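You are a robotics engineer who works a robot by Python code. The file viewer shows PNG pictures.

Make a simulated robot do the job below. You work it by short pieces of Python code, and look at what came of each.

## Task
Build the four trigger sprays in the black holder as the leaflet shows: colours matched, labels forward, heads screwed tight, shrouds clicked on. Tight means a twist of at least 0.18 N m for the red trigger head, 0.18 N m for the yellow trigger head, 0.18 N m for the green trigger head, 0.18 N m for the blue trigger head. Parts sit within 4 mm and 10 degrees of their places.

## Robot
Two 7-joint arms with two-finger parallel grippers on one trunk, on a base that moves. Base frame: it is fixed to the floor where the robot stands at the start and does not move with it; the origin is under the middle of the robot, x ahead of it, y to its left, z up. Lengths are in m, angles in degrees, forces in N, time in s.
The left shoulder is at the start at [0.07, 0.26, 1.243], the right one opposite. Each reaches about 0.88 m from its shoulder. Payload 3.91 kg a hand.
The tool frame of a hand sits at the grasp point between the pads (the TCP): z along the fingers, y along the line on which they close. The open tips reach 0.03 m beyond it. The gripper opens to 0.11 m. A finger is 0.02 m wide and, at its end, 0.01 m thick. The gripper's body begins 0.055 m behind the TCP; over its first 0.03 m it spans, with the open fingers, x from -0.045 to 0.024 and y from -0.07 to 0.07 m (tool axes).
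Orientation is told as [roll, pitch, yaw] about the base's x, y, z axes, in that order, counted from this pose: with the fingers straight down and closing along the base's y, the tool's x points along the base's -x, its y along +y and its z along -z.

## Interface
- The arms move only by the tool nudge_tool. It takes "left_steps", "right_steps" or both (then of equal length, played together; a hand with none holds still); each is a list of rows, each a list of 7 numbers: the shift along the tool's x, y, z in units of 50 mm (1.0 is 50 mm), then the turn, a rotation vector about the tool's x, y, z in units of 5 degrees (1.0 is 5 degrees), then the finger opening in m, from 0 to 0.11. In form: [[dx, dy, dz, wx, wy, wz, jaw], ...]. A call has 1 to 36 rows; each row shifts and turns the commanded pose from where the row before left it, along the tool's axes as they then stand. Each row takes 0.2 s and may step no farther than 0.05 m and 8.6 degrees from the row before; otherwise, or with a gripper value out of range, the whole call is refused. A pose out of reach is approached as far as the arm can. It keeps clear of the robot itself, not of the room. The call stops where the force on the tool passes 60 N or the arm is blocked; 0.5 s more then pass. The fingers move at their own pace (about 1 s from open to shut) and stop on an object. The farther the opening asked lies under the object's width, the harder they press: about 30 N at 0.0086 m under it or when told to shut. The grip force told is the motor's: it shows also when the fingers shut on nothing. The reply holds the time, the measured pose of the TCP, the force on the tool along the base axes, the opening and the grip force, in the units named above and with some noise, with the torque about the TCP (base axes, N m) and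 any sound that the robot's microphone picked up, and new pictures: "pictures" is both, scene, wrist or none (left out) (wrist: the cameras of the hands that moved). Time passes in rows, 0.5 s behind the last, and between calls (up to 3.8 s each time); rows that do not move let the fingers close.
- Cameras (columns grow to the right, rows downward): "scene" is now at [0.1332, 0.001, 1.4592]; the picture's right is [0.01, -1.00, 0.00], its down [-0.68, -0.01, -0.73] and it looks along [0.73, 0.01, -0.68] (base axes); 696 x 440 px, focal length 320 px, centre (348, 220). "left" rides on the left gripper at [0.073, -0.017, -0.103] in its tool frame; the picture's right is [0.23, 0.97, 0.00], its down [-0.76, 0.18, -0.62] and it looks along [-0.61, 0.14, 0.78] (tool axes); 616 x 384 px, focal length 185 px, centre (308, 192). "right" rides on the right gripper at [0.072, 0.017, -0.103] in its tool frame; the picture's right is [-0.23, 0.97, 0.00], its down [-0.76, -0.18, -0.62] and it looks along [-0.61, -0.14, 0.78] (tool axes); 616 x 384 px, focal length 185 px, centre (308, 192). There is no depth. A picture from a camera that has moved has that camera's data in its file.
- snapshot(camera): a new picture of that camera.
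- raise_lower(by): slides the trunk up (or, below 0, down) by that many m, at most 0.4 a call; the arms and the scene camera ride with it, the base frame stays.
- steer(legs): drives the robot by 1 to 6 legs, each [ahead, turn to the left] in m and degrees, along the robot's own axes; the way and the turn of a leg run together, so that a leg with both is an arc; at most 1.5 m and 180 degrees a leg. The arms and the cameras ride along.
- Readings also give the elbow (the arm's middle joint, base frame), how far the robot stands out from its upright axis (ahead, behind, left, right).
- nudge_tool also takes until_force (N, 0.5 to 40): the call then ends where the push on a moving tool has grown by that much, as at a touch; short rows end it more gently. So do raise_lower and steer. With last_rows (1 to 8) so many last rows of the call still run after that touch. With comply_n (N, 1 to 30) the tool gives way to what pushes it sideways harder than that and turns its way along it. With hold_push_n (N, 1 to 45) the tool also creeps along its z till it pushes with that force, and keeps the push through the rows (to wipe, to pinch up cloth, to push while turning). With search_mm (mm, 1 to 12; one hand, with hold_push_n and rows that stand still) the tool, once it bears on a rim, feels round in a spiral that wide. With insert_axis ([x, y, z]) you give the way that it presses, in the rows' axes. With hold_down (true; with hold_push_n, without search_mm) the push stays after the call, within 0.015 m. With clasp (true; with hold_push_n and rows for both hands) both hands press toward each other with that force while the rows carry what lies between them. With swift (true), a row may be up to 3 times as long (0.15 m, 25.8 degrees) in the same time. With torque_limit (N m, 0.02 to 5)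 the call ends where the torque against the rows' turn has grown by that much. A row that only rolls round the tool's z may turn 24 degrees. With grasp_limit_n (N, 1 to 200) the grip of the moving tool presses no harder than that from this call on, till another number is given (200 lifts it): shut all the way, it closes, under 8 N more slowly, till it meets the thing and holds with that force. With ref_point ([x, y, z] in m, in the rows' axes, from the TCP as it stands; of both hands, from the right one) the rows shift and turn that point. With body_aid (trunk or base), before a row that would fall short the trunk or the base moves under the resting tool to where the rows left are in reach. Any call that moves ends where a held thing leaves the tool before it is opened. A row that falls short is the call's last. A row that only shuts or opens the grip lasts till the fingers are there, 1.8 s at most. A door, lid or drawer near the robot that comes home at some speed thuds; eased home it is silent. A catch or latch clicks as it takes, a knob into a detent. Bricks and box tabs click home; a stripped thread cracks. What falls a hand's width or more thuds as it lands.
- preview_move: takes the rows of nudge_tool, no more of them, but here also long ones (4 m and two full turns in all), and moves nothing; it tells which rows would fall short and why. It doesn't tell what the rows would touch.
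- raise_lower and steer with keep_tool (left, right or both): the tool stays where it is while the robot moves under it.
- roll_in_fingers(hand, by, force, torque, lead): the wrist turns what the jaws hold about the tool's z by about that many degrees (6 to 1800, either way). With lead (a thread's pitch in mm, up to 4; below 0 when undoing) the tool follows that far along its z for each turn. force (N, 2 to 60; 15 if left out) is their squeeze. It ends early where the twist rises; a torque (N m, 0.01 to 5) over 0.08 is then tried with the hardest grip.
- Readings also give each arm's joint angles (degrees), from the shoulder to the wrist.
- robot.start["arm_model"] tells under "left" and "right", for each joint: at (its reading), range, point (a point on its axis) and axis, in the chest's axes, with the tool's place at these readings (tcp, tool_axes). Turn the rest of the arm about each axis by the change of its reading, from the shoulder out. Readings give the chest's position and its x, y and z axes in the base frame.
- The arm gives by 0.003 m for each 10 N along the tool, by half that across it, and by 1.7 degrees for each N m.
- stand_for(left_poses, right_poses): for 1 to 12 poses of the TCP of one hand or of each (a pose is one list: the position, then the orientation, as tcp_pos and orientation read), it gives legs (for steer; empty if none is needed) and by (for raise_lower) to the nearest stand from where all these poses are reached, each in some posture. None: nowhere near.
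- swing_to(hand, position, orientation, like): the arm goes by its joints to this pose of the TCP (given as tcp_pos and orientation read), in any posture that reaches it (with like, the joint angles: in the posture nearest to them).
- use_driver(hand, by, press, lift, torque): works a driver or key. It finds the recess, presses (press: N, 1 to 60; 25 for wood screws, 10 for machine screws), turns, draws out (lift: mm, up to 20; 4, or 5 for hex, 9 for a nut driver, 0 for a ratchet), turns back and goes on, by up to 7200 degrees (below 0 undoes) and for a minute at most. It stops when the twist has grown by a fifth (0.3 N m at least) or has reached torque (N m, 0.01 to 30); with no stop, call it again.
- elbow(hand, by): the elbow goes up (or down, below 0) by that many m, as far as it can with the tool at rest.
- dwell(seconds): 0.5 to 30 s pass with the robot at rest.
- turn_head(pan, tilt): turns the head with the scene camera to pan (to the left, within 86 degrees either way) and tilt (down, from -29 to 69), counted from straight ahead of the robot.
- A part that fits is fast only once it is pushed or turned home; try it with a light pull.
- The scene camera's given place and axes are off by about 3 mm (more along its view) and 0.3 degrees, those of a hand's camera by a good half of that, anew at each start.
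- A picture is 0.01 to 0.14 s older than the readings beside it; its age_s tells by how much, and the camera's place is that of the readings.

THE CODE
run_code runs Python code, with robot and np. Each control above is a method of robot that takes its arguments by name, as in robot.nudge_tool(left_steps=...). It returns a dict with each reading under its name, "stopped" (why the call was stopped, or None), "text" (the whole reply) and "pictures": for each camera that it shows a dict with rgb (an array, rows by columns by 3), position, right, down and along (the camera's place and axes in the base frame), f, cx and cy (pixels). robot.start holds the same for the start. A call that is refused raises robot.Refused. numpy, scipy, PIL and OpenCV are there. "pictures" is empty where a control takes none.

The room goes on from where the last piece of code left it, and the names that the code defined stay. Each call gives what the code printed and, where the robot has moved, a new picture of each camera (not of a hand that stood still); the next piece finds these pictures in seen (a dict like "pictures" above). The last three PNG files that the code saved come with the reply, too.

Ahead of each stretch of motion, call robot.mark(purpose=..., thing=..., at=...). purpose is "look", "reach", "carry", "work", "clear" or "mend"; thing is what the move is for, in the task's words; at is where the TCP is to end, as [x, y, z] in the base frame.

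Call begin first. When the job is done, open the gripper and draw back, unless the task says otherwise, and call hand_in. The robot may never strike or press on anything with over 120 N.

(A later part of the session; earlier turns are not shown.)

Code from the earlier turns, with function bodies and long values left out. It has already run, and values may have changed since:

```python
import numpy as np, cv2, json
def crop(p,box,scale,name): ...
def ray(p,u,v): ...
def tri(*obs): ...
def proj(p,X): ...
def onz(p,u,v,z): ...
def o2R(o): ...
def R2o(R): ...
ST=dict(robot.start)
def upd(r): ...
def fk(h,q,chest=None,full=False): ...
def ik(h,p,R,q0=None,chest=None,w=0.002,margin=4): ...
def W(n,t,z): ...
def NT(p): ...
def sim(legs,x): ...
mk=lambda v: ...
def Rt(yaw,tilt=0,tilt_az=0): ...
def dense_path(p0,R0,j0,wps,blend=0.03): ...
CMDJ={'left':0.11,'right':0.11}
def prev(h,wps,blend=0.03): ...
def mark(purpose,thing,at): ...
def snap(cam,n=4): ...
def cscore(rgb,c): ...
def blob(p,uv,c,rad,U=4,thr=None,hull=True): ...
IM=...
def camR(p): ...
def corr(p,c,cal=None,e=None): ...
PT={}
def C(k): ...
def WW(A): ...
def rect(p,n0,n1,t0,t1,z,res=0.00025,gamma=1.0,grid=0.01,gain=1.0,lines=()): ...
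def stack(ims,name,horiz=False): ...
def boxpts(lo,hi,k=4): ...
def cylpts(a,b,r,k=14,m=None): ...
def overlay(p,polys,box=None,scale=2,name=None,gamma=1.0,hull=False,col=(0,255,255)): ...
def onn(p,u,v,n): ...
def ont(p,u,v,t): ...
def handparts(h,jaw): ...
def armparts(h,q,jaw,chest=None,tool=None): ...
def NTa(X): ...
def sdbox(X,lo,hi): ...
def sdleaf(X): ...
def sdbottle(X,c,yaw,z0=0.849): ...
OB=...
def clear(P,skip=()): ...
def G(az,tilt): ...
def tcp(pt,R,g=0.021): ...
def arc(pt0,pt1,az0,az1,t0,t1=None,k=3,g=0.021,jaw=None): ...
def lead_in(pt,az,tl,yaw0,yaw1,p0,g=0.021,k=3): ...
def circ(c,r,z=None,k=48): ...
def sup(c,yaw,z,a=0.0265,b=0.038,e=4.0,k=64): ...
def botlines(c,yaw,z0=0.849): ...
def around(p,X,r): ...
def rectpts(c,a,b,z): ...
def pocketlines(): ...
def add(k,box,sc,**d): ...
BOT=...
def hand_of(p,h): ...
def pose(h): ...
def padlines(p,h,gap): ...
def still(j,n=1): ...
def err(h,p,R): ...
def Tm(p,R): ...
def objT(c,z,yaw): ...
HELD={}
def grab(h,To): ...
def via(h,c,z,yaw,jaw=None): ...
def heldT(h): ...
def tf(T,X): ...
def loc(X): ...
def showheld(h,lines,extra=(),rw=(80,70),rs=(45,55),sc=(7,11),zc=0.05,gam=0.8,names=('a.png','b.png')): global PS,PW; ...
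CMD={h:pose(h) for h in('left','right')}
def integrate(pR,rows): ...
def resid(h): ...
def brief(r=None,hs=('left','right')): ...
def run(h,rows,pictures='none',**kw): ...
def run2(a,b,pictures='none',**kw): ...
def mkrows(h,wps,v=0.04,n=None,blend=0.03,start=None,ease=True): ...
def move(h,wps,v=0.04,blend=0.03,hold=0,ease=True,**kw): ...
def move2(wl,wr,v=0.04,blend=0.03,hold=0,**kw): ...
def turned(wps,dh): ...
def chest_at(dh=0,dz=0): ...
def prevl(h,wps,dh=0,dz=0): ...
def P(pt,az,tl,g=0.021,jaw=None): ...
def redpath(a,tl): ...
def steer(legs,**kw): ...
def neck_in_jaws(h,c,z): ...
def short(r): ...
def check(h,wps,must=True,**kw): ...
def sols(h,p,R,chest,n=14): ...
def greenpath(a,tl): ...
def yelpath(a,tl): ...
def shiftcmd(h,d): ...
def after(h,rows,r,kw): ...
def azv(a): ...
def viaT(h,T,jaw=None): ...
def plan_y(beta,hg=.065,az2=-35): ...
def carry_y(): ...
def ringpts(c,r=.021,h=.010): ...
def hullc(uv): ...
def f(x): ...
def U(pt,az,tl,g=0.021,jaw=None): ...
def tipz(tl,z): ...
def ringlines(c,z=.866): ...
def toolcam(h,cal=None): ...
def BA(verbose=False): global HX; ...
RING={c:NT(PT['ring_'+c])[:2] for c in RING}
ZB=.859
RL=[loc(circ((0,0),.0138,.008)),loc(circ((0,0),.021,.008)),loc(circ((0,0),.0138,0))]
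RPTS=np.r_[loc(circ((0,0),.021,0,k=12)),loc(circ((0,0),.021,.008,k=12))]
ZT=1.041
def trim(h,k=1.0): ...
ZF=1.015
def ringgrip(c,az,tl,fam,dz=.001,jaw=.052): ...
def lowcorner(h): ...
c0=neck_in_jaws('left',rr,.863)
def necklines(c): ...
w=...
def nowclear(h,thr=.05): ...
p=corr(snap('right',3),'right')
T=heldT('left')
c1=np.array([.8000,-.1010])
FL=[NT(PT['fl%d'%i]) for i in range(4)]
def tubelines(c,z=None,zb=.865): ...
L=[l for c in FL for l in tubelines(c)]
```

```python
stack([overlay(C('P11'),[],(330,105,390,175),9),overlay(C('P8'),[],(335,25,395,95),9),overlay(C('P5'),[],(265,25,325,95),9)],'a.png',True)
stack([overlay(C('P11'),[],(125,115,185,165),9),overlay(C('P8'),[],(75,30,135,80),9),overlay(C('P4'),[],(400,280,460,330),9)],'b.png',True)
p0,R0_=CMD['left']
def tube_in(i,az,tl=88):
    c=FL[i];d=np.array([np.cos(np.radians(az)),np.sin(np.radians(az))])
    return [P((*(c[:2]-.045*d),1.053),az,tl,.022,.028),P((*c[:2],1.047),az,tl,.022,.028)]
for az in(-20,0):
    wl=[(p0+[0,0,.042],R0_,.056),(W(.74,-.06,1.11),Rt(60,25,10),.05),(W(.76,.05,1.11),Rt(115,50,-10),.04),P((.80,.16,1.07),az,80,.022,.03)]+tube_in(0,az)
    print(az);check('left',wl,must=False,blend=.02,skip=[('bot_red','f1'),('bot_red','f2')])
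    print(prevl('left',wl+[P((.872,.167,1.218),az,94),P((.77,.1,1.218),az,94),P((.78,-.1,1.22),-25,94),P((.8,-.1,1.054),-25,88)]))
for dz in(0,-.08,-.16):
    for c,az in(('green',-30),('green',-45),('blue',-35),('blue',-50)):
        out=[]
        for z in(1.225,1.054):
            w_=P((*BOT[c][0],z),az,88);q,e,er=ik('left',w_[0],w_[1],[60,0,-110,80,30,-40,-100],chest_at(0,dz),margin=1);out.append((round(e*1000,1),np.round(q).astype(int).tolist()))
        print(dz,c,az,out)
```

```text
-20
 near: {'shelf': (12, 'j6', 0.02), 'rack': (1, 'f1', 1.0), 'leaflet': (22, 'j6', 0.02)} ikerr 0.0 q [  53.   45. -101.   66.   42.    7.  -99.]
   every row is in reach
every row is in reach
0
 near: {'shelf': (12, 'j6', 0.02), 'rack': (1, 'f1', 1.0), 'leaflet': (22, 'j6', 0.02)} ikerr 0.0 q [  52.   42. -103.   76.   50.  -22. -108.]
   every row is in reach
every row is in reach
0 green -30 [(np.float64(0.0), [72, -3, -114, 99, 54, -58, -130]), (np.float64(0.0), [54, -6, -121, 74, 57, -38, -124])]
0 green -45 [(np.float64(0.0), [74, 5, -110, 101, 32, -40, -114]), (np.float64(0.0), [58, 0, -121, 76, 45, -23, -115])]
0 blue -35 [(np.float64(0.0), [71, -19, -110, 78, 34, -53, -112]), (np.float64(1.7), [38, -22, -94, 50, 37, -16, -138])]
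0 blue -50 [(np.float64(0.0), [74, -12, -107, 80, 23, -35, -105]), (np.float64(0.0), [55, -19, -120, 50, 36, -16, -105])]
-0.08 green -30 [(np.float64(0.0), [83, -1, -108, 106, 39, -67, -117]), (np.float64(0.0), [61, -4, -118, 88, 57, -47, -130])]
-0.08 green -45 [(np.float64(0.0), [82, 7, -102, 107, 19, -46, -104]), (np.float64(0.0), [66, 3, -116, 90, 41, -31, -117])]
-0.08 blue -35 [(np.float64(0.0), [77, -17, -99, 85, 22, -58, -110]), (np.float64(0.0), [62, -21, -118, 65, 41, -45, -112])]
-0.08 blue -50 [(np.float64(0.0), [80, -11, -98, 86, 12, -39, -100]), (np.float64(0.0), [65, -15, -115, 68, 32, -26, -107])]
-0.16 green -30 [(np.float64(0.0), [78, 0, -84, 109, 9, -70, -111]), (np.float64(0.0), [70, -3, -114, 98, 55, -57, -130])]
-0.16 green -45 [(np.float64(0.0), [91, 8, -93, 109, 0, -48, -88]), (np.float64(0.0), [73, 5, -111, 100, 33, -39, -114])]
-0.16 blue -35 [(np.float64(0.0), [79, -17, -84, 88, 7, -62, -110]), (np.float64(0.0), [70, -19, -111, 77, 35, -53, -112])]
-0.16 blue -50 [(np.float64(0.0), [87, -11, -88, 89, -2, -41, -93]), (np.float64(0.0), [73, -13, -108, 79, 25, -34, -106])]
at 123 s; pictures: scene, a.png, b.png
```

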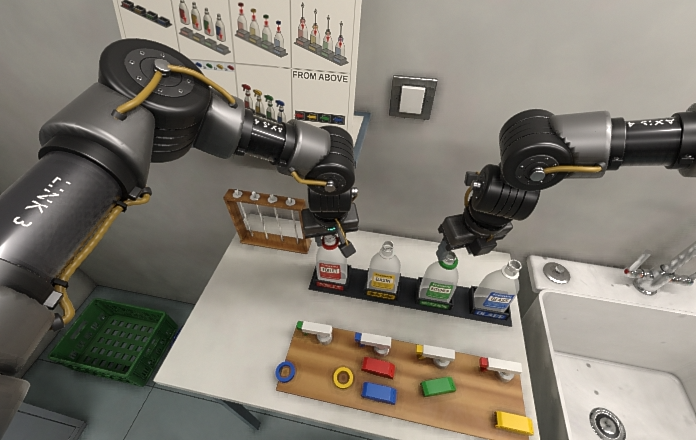

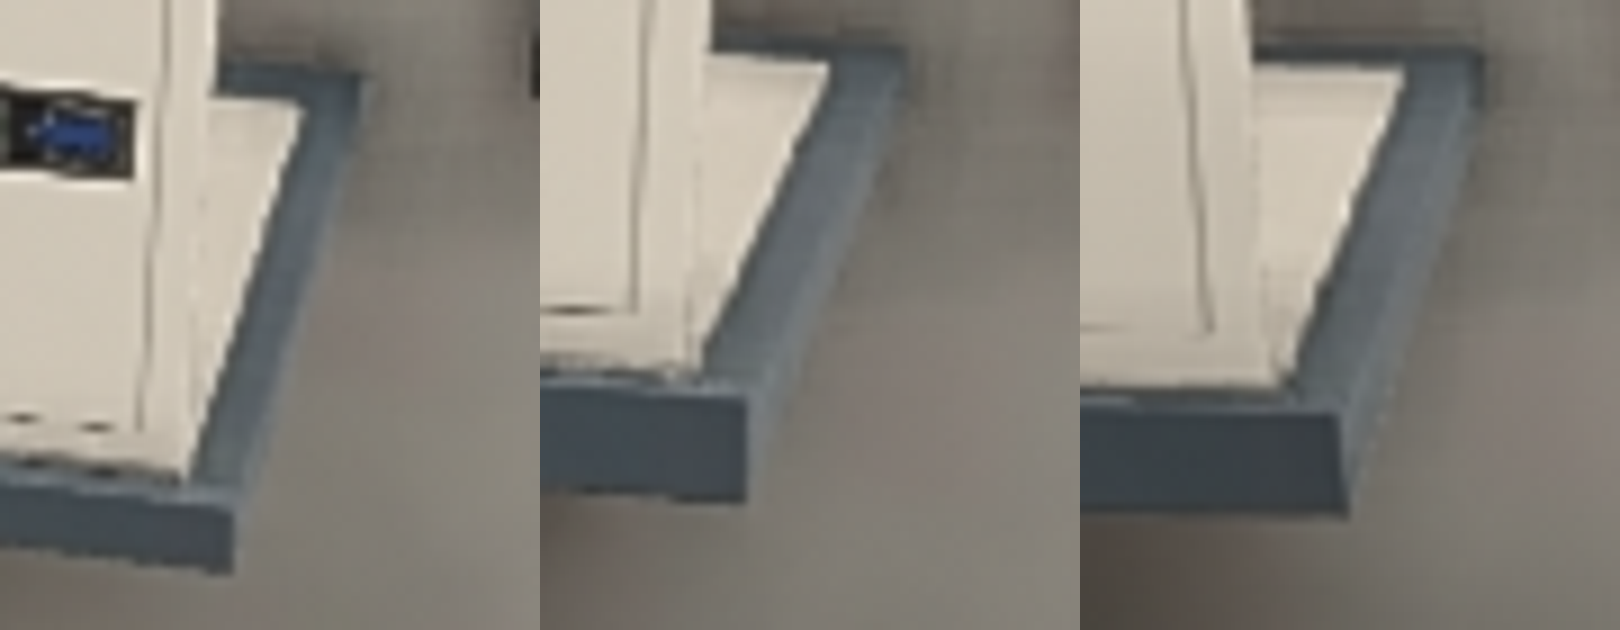

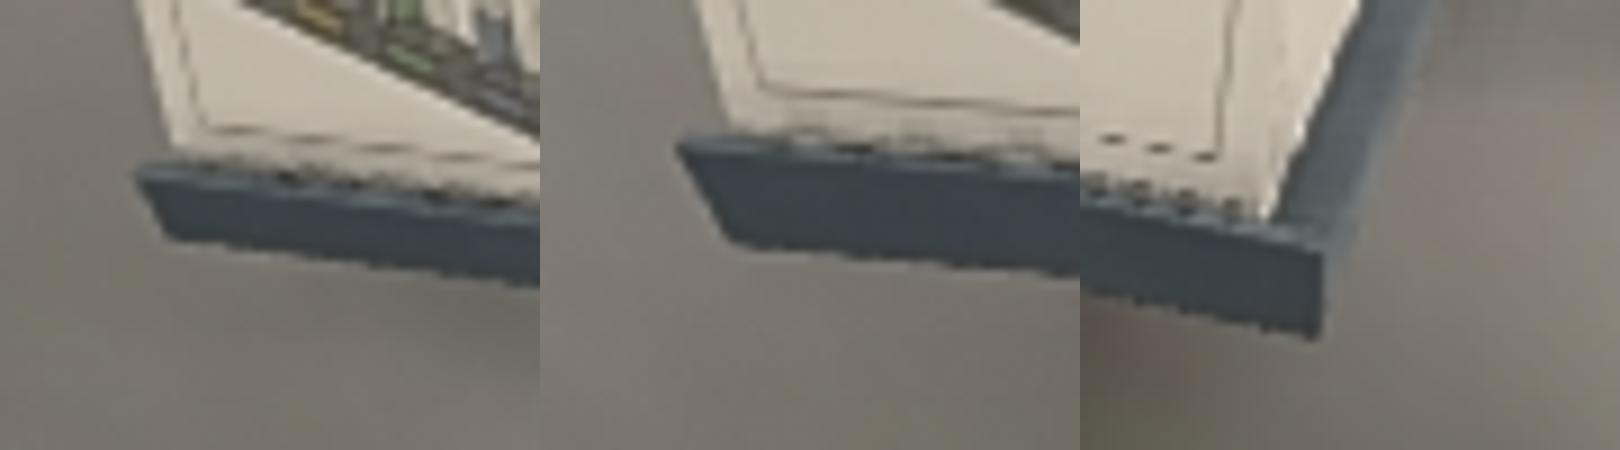

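```python
X=tri((C('P11'),330+234/9,105+575/9),(C('P8'),335+207/9,25+503/9),(C('P5'),265+270/9,25+519/9),(C('P4'),400+240/9,280+340/9),(C('P1'),430.5,274.5));print('shelf bottom right',NT(X[0]),X[1])
X=tri((C('P11'),125+168/9,115+237/9),(C('P8'),75+188/9,30+243/9));print('shelf bottom left',NT(X[0]),X[1])
BOT['red']=(np.array([.8003,-.1008]),180,.8555)
p0,R0_=CMD['left'];aT=-15
wl=[(p0+W(-.004,0,.04),R0_,.056),(W(.735,-.06,1.105),Rt(60,25,10),.05),(W(.76,.05,1.11),Rt(115,50,-10),.04),P((.80,.175,1.07),aT,80,.022,.03),tube_in(0,aT)[0]]
ry=RING['yellow'];aYr=75
wr=[P((.70,-.32,1.04),45,12,.03,.056),P((.60,-.22,.97),65,12,.03,.056),ringgrip(ry,aYr,12,P,.05,.056),ringgrip(ry,aYr,12,P,.02,.054)]
CMDJ['left']=.056
check('left',wl,blend=.02,skip=[('bot_red','f1'),('bot_red','f2')]);check('right',wr,blend=.02,thr=.025)
mark("clear","red ring",wl[0][0]);run('left',still(.056))
mark("reach","yellow ring and dip tube",wr[-1][0])
n_=max(len(mkrows('left',wl,.044,blend=.02)),len(mkrows('right',wr,.044,blend=.02)))
a_=mkrows('left',wl,n=n_,blend=.02);b_=still(.056,5)+mkrows('right',wr,n=n_-5,blend=.02)
t_=robot.preview_move(left_steps=a_,right_steps=b_)['text'];print(n_,t_);assert t_.startswith('every')
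r=run2(a_+still(a_[-1][6]),b_+still(b_[-1][6]))
IM['L19']=(snap('left',4),'left',1);IM['R19']=(snap('right',3),'right',1)
p=C('R19');overlay(p,ringlines(ry,.867)+padlines(IM['R19'][0],'right',.054),around(p,W(*ry,.866),(75,60)),7,'a.png')
p=C('L19');overlay(p,[l for c in FL for l in tubelines(c)],around(p,W(*FL[0])+W(0,-.05,0),(150,90)),5,'b.png')
```

```text
shelf bottom right [ 0.8091 -0.1567  1.2382] [array([-0.2, -0.2]), array([-0.1, -0.2]), array([-0.2, -0.7]), array([0.4, 0.5]), array([0.1, 0.4])]
shelf bottom left [0.8136 0.2794 1.2369] [array([-0.,  0.]), array([ 0., -0.])]
 near: {'shelf': (13, 'j6', 0.0), 'rack': (12, 'f2', 1.0), 'leaflet': (25, 'j6', 0.0)} ikerr 0.0 q [  52.   51. -104.   79.   47.   -2. -105.]
   every row is in reach
 near: {'board': (20, 'f1', 1.0), 'head_blue': (19, 'f1', 0.84), 'ring_yellow': (14, 'f1', 1.0), 'shr_red': (15, 'f1', 1.0), 'bot_green': (20, 'f1', 0.13)} ikerr 0.0 q [  72.   -3. -122.  104.  -53.  -32.  -56.]
   every row is in reach
t 123.6 stopped: None
  left [ 0.7935 -0.1018  1.0478] F [-0.3  1.3  0.6] T [ 0.01 -0.    0.05] gap 0.0558 gf 0.0 q [97.0, 0.3, -125.8, 84.2, -57.5, -4.5, -171.1]
   left_mean force : [-0.2, 0.47, 0.07]
   left joints allow a turn about the tool's z of : [10.0, -350.0]
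  actual-cmd left [-0.8  0.4 -0.4] [-0.    0.   -0.05]
25 every row is in reach
t 129.5 stopped: None
  left [0.8263 0.1845 1.0535] F [-0.3  0.4  0.5] T [-0.04  0.03 -0.02] gap 0.0276 gf 0.1 q [50.8, 50.9, -102.0, 79.2, 45.6, -1.8, -105.8]
  right [ 0.5516 -0.1857  0.9094] F [-0.4  0.  -0.2] T [-0.02  0.02  0.  ] gap 0.0541 gf 0.1 q [71.2, -2.8, -121.8, 103.8, -53.5, -32.3, -56.5]
   left joints allow a turn about the tool's z of : [80.0, -360.0]
   right joints allow a turn about the tool's z of : [240.0, -130.0]
  actual-cmd left [-0.8 -0.1 -0.4] [ 0.15 -0.21  0.19]
  actual-cmd right [-1.8 -0.6 -0.9] [-0.32 -0.06  0.56]
at 130 s; pictures: scene, right, left, a.png, b.png
```

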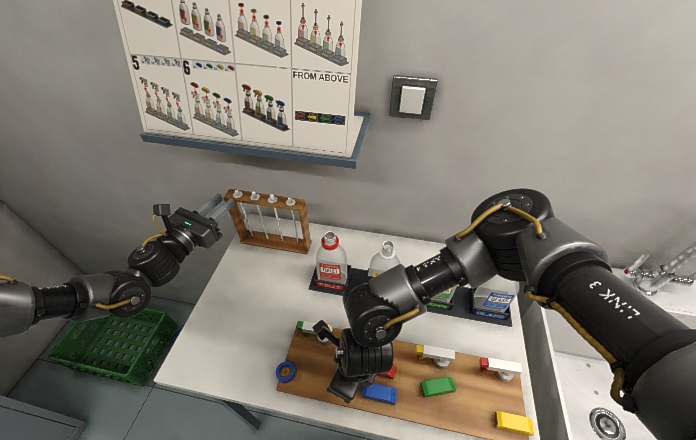

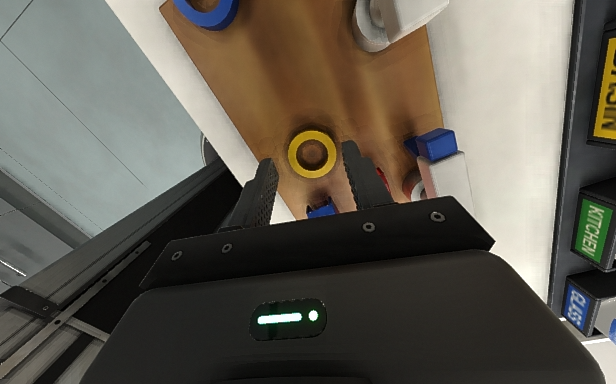

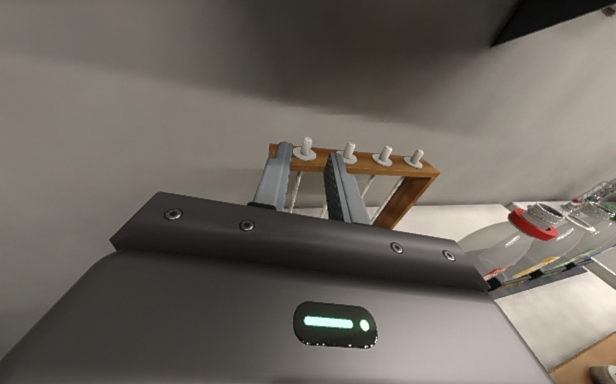

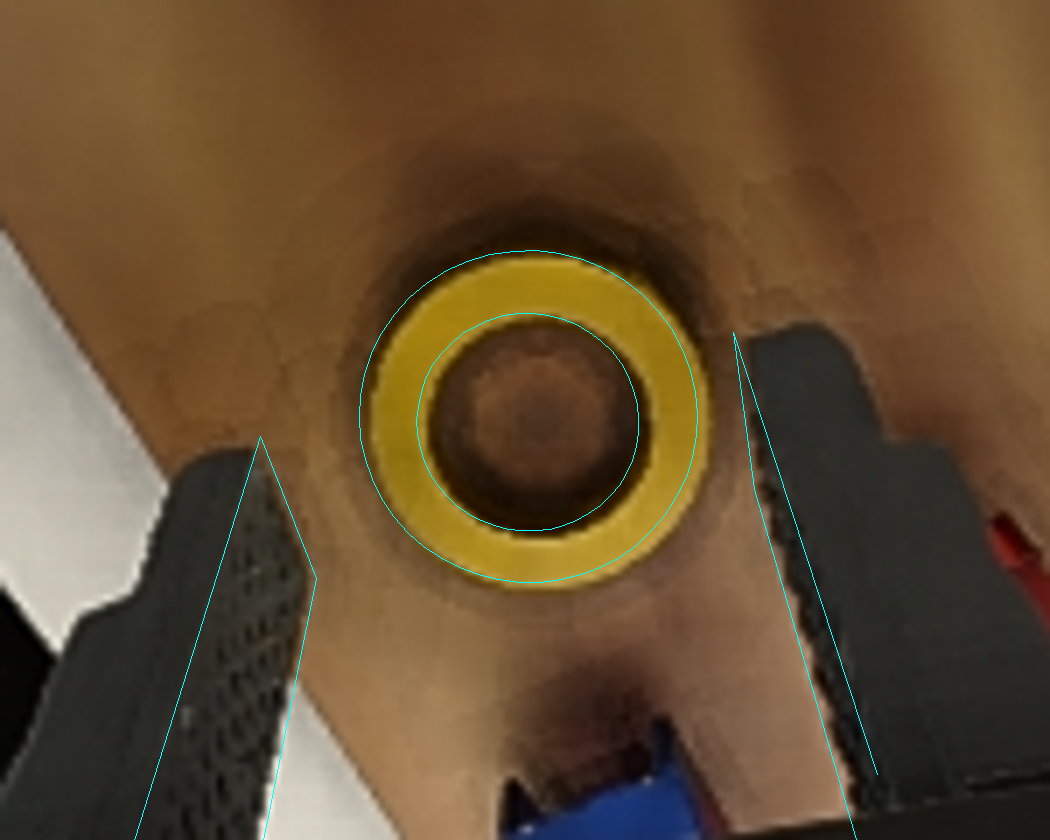

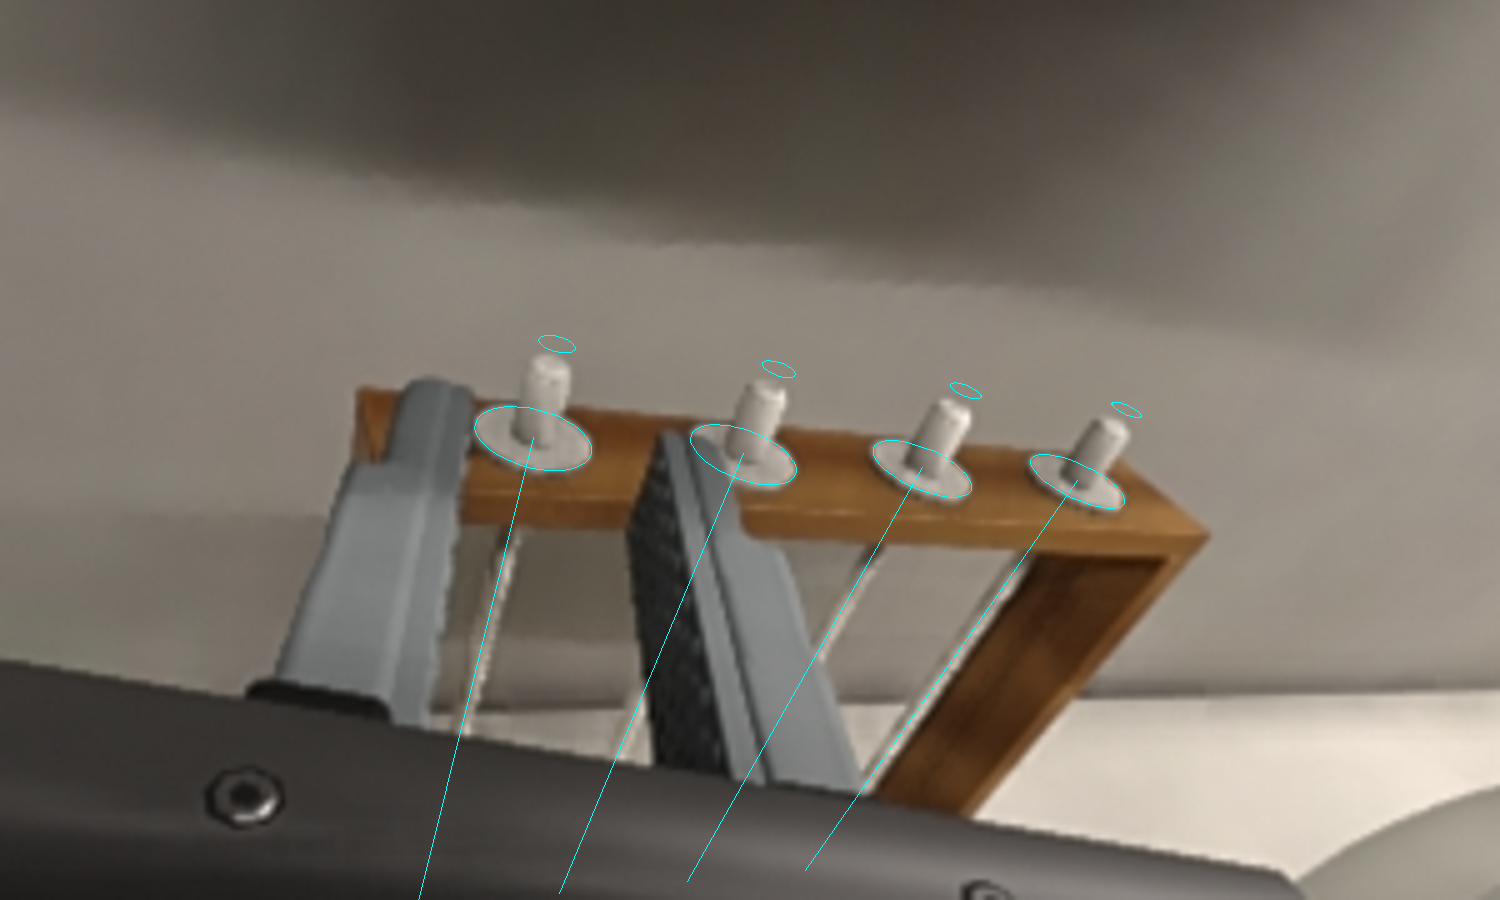

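```python
OB['shelf']=([.809,-.157,1.237],[1,.282,1.258])
p=C('R19');ry=NT(onz(p,*(proj(p,W(*ry,.867))+[1.6,.9]),.867))[:2];print(ry)
trim('right',.6)
wp=ringgrip(ry,aYr,12,P,.0012)
mark("reach","yellow ring",wp[0])
r=move('right',[wp],v=.008,hold=1)
print(lowcorner('right'))
z=lowcorner('right')[0];assert z<ZB+.0028
r=run('right',still(0),grasp_limit_n=18)
assert .037<ST['right_finger_gap']<.045
c0=neck_in_jaws('right',ry,.863);grab('right',objT(c0,ZB,0));OB.pop('ring_yellow')
c1=BOT['yellow'][0]
w=[via('right',c0,.90,0),via('right',(.58,-.19),.96,-8),via('right',(.72,-.23),1.066,-45),via('right',c1,1.066,-55),via('right',c1,1.047,-55)]
check('right',w+[via('right',c1,1.015,-55)],held=tf(HELD['right'],RPTS),blend=.02,thr=.03,skip=['bot_yellow'])
```

```text
[ 0.5557 -0.1818]
t 130.5 stopped: None
  right [ 0.5549 -0.1886  0.8906] F [ 1.3 -0.2  0.5] T [0.01 0.01 0.04] gap 0.0526 gf 0.1 q [69.2, -2.0, -122.8, 101.1, -50.6, -32.8, -59.9]
   right joints allow a turn about the tool's z of : [250.0, -120.0]
  actual-cmd right [-1.5 -0.4  0.3] [0.03 0.07 0.01]
(np.float64(0.8604355224072335), array([ 0.5544, -0.1812,  0.8625]))
t 131.5 stopped: None
  right [ 0.5543 -0.1861  0.8919] F [-0.8  0.5  0. ] T [ 0.02 -0.01  0.02] gap 0.0393 gf 17.1 q [69.2, -2.0, -122.7, 101.2, -50.7, -32.8, -59.8]
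   right_mean force : [0.06, -0.09, 0.36]
   right joints allow a turn about the tool's z of : [250.0, -120.0]
  actual-cmd right [-1.3  0.1  0.7] [ 0.09  0.03 -0.11]
 near: {'table': (9, 'held', 0.0), 'board': (-1, 'held', 0.0), 'head_blue': (22, 'body', 0.0), 'shr_red': (17, 'f1', 0.0), 'shr_blue': (22, 'held', 0.0)} ikerr 0.0 q [  90.    8. -111.   87.  -64.  -10.  -23.]
   every row is in reach
at 132 s; pictures: scene, right
```

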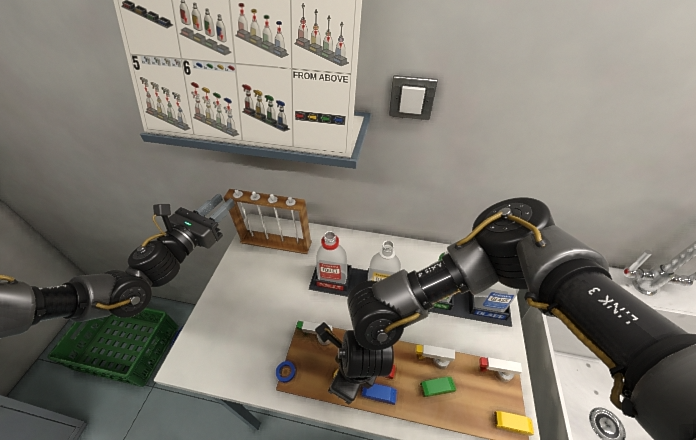

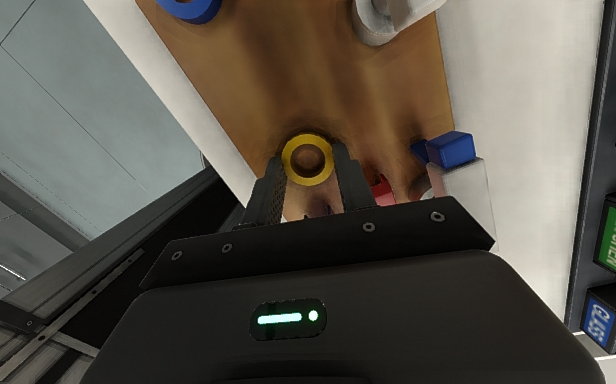

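```python
mark("carry","yellow ring",via('right',c1,1.015,-55)[0])
r=move('right',w,v=0.036,blend=.02,hold=1)
print(NT(heldT('right')[:3,3]),c1);nowclear('right')
def necklines(c): return [circ(c,.0125,ZT),circ(c,.011,ZT),circ(c,.0185,ZF)]
showheld('right',RL,necklines(c1)[:2],rw=(45,40),rs=(35,35),sc=(14,10),zc=0.0)
```

```text
t 134.5 stopped: None
  right [ 0.7955 -0.2391  1.0793] F [ 0.5 -0.7  0.1] T [-0.02  0.01 -0.05] gap 0.0392 gf 16.6 q [92.6, 9.0, -108.2, 89.3, -68.1, -8.3, -21.8]
   right joints allow a turn about the tool's z of : [200.0, -160.0]
  actual-cmd right [ 1.7 -1.   0.2] [-0.39  0.03  0.04]
[ 0.8009 -0.2378  1.0472] [ 0.7993 -0.2366]
{'bot_yellow': (9, 'f2')}
boxes (263, 119, 353, 199) (354, 207, 424, 277)
at 134 s; pictures: scene, right, a.png, b.png
```

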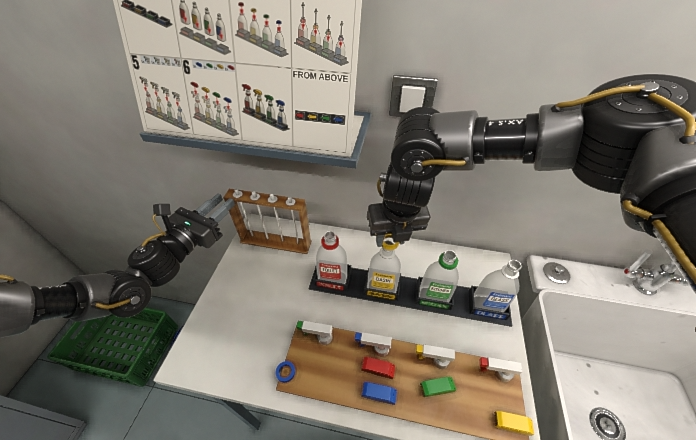

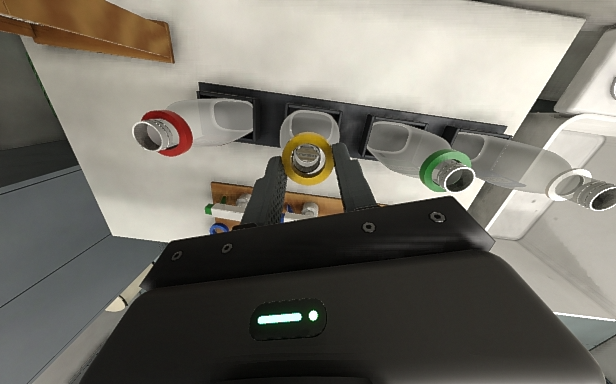

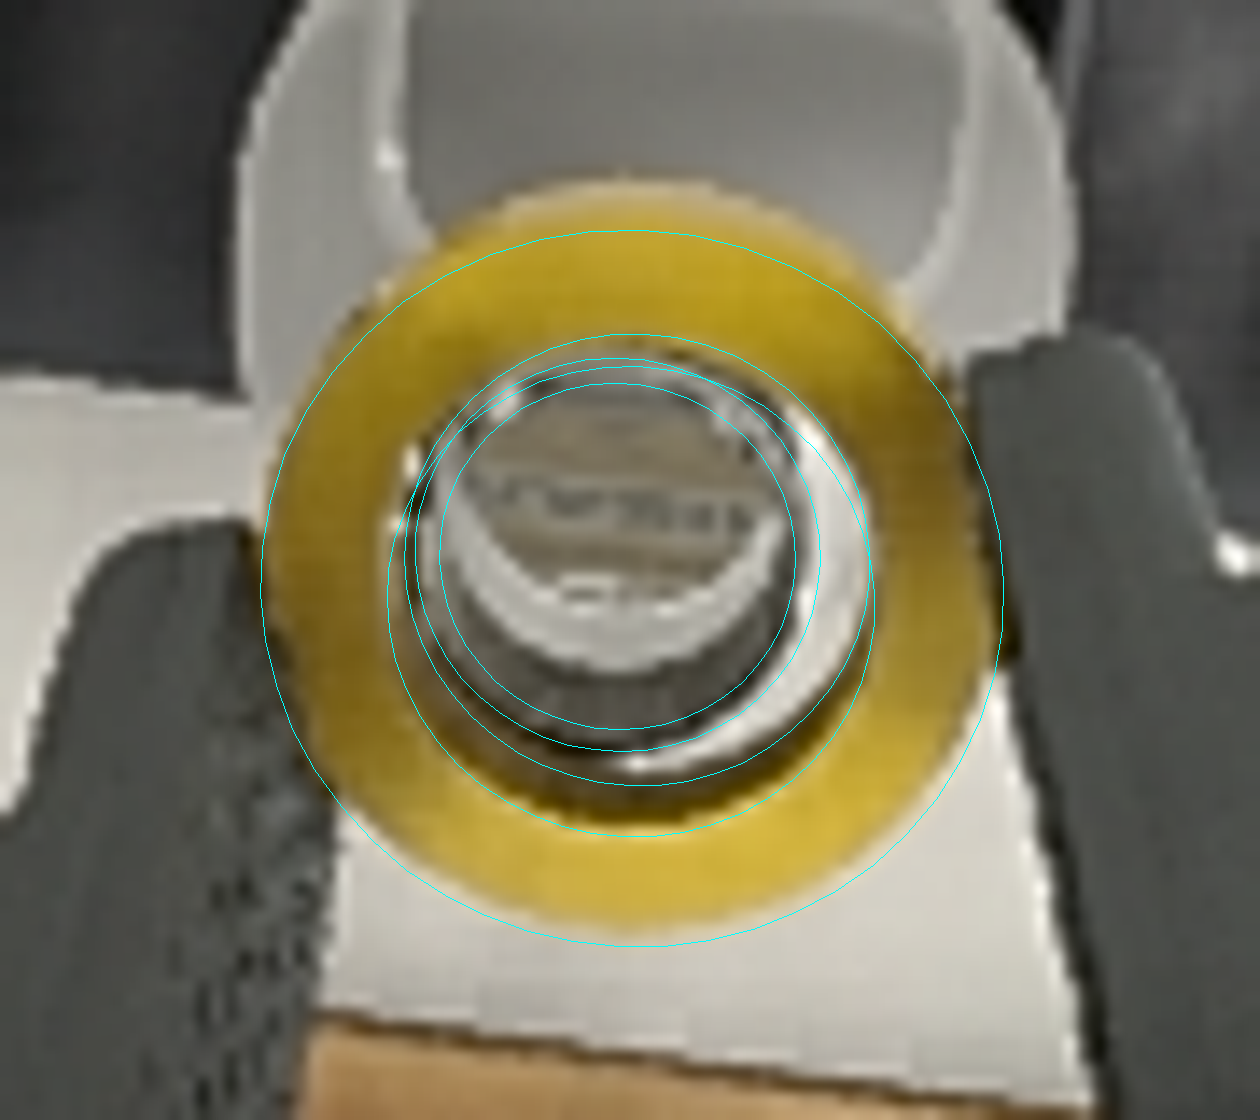

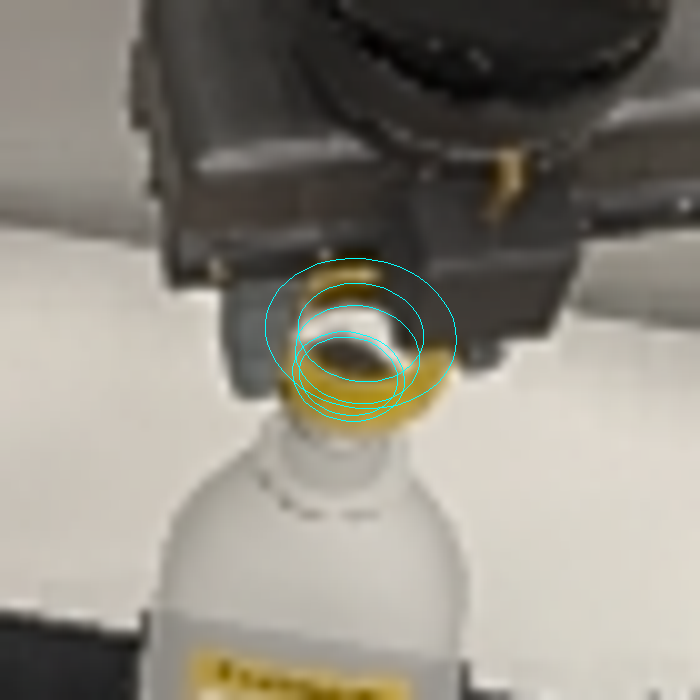

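```python
def fixheld(h,zloc,duv):
    T=heldT(h);X=tf(T,[0,0,zloc]);Y=onz(PW,*(proj(PW,X)+duv),X[2]);T[:3,3]+=Y-X;grab(h,T);print('held moved',NT(Y-X)*1000)
fixheld('right',.008,(-.2,-1.2));trim('right',.6)
c1=np.array([.7991,-.2366])
r=move('right',[via('right',c1,1.044,-55),via('right',c1,1.008,-55)],v=0.004,blend=0,ease=False,until_force=2)
print(NT(heldT('right')[:3,3]))
showheld('right',RL,necklines(c1)[:2],rw=(45,40),rs=(35,35),sc=(10,10),zc=0.0)
```

```text
held moved [0.9569 0.2755 0.    ]
t 135.6 stopped: stopped in row 3 (right hand): the force on the tool changed by as much as was asked; the commanded pose now lies on the row's line, as far along as the tool got
  right [ 0.7919 -0.2385  1.0753] F [ 0.1 -0.2  0.5] T [ 0.03 -0.01 -0.02] gap 0.0391 gf 16.1 q [92.8, 9.3, -109.1, 90.2, -66.8, -8.3, -21.2]
   right joints allow a turn about the tool's z of : [200.0, -170.0]
   stopped in row 3 (right hand) : the force on the tool changed by as much as was asked; the commanded pose now lies on the row's line, as far along as the tool got
  (on the line) actual-cmd right [-0.4  0.4  0. ] [0.26 0.06 0.08]
[ 0.7987 -0.2361  1.0419]
boxes (263, 118, 353, 198) (353, 208, 423, 278)
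at 136 s; pictures: scene, right, a.png, b.png
```

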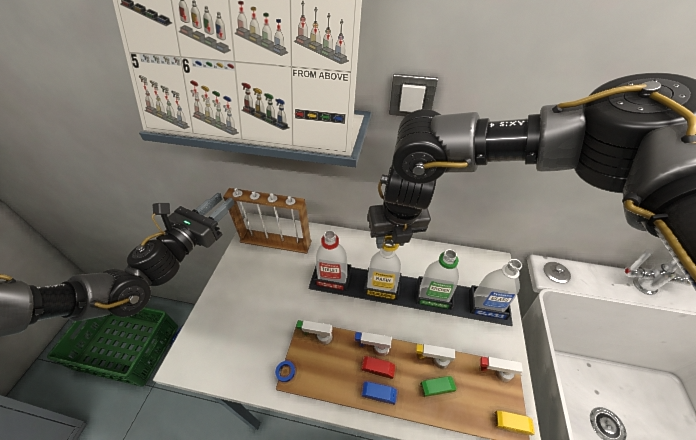

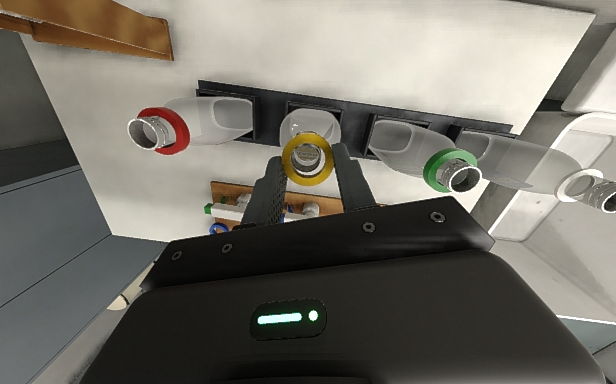

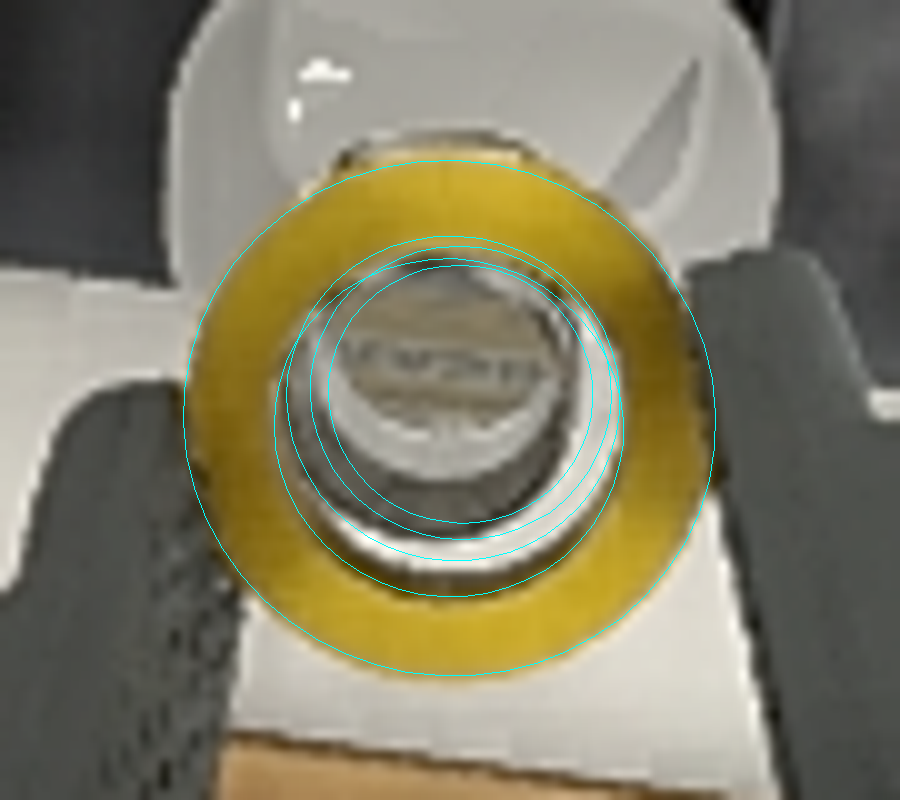

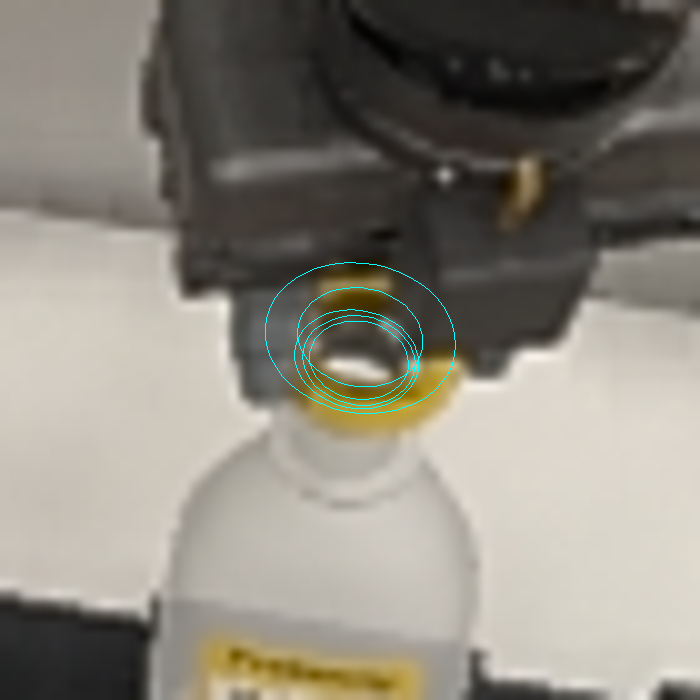

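```python
mark("mend","yellow ring",via('right',c1,1.015,-55)[0])
r=move('right',[via('right',c1,1.046,-55)],v=0.003,hold=2)
print(NT(heldT('right')[:3,3]))
showheld('right',RL,necklines(c1)[:2],rw=(45,40),rs=(35,35),sc=(14,10),zc=0.0)
overlay(PW,[],around(PW,tf(heldT('right'),[0,0,0]),(45,40)),14,'c.png')
```

```text
t 136.8 stopped: None
  right [ 0.793  -0.2378  1.0808] F [-0.4  0.1  1.3] T [0.04 0.02 0.  ] gap 0.0391 gf 15.9 q [93.2, 9.3, -108.9, 90.6, -67.1, -8.1, -20.9]
   right_mean force : [0.05, -0.06, -0.2]
   right joints allow a turn about the tool's z of : [200.0, -170.0]
  actual-cmd right [-0.6 -1.1  0.7] [0.21 0.09 0.1 ]
[ 0.7985 -0.2375  1.0467]
boxes (263, 118, 353, 198) (354, 207, 424, 277)
at 137 s; pictures: scene, right, a.png, b.png, c.png
```

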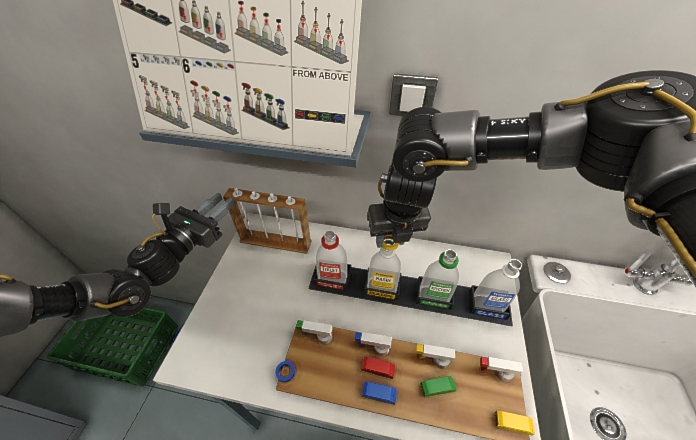

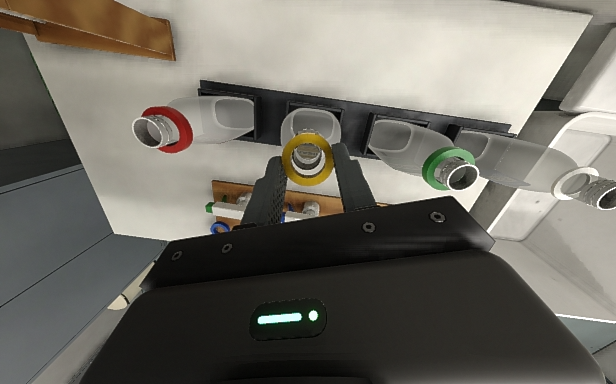

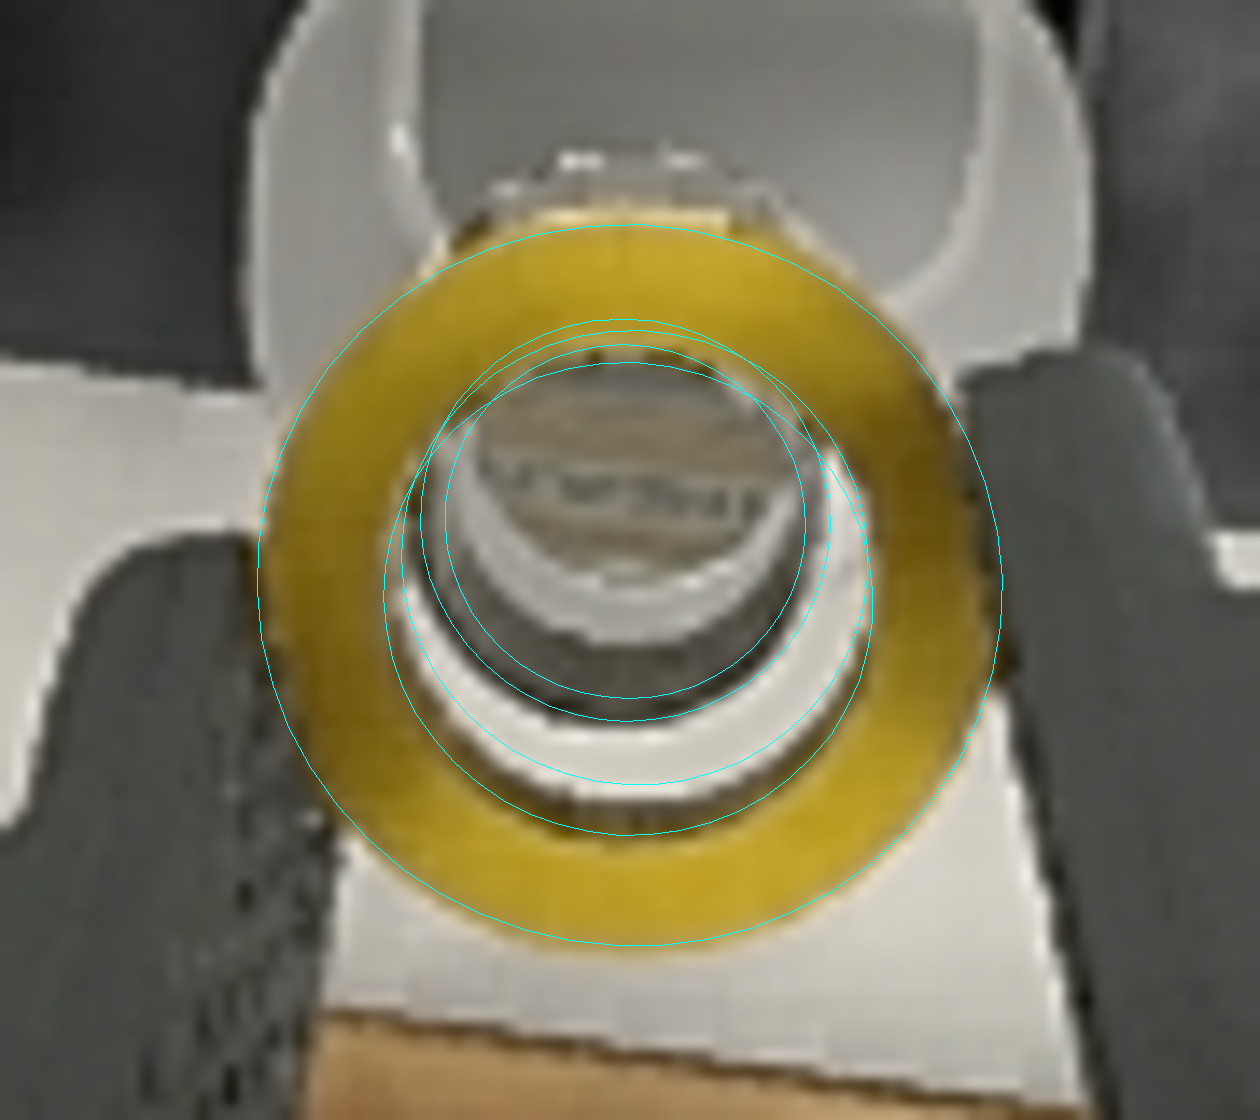

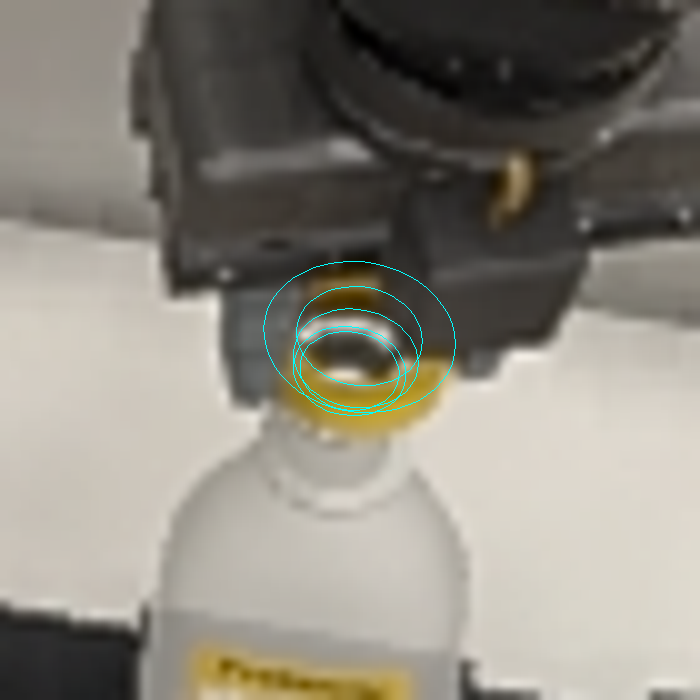

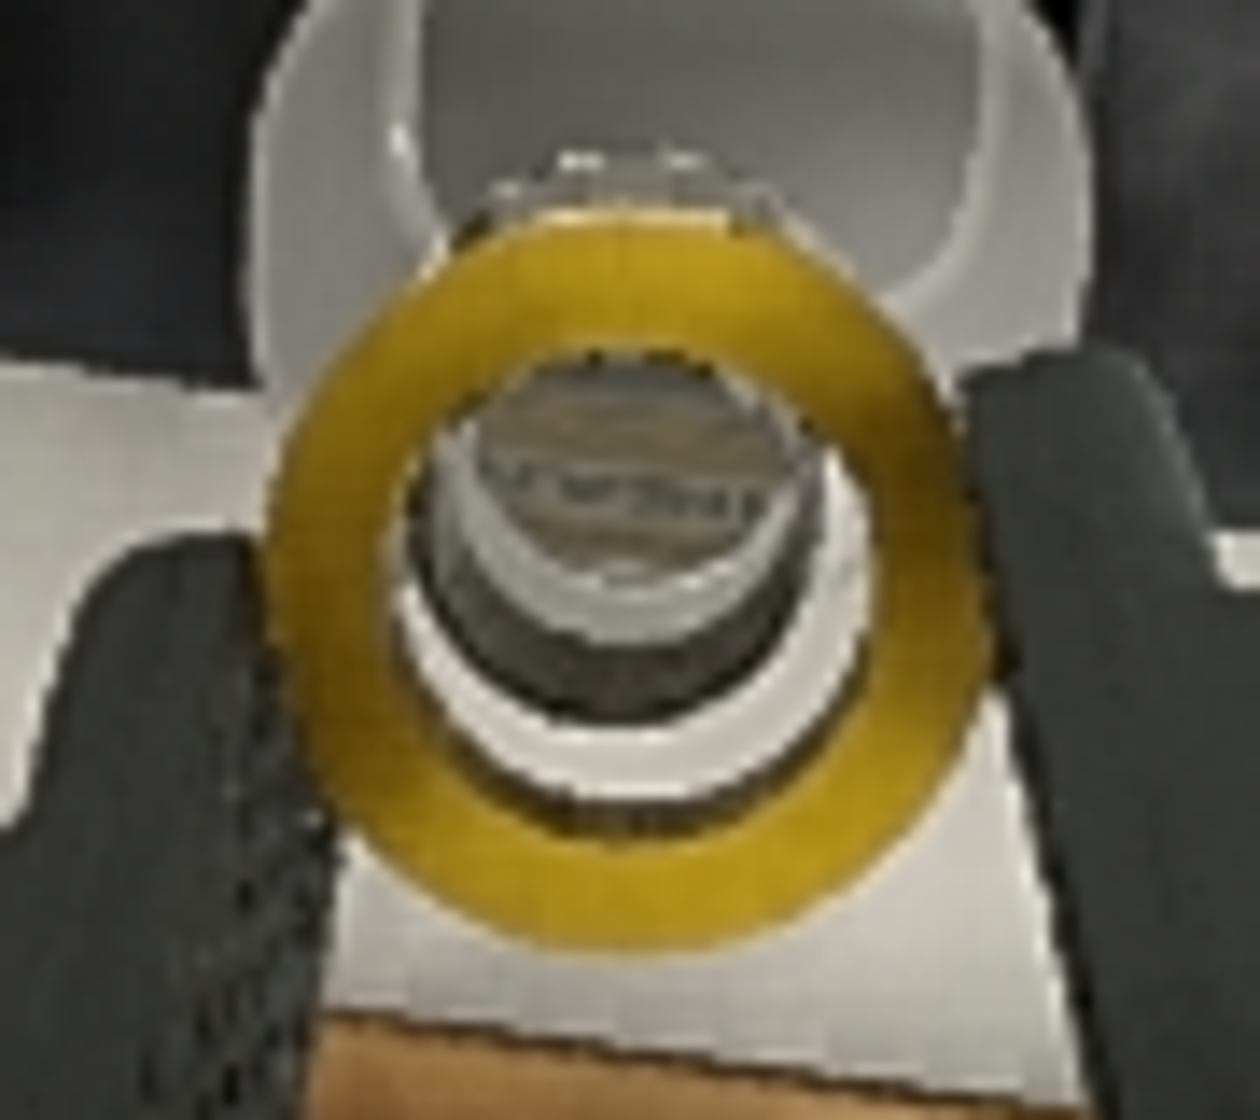

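```python
import inspect
names=[k for k,v in globals().items() if inspect.isfunction(v) and v.__module__ in ('__main__',None) or (inspect.isfunction(v) and v.__globals__ is globals())]
c=np.array([0.7988,-0.2363])
showheld('right',RL,extra=necklines(c),rw=(60,55),rs=(30,35),sc=(9,16),zc=0.0)
print(NT(heldT('right')[:3,3]),resid('right'),CMDJ)
print(np.round(heldT('right')[:3,:3],3))
```

```text
boxes (248, 103, 368, 213) (359, 207, 419, 277)
[ 0.7985 -0.2375  1.0467] (array([-0.6, -1.1,  0.7]), array([0.21, 0.09, 0.1 ])) {'left': 0.028, 'right': 0.0}
[[ 0.789  0.614  0.003]
 [-0.614  0.789 -0.003]
 [-0.004  0.001  1.   ]]
at 137 s; pictures: a.png, b.png
```

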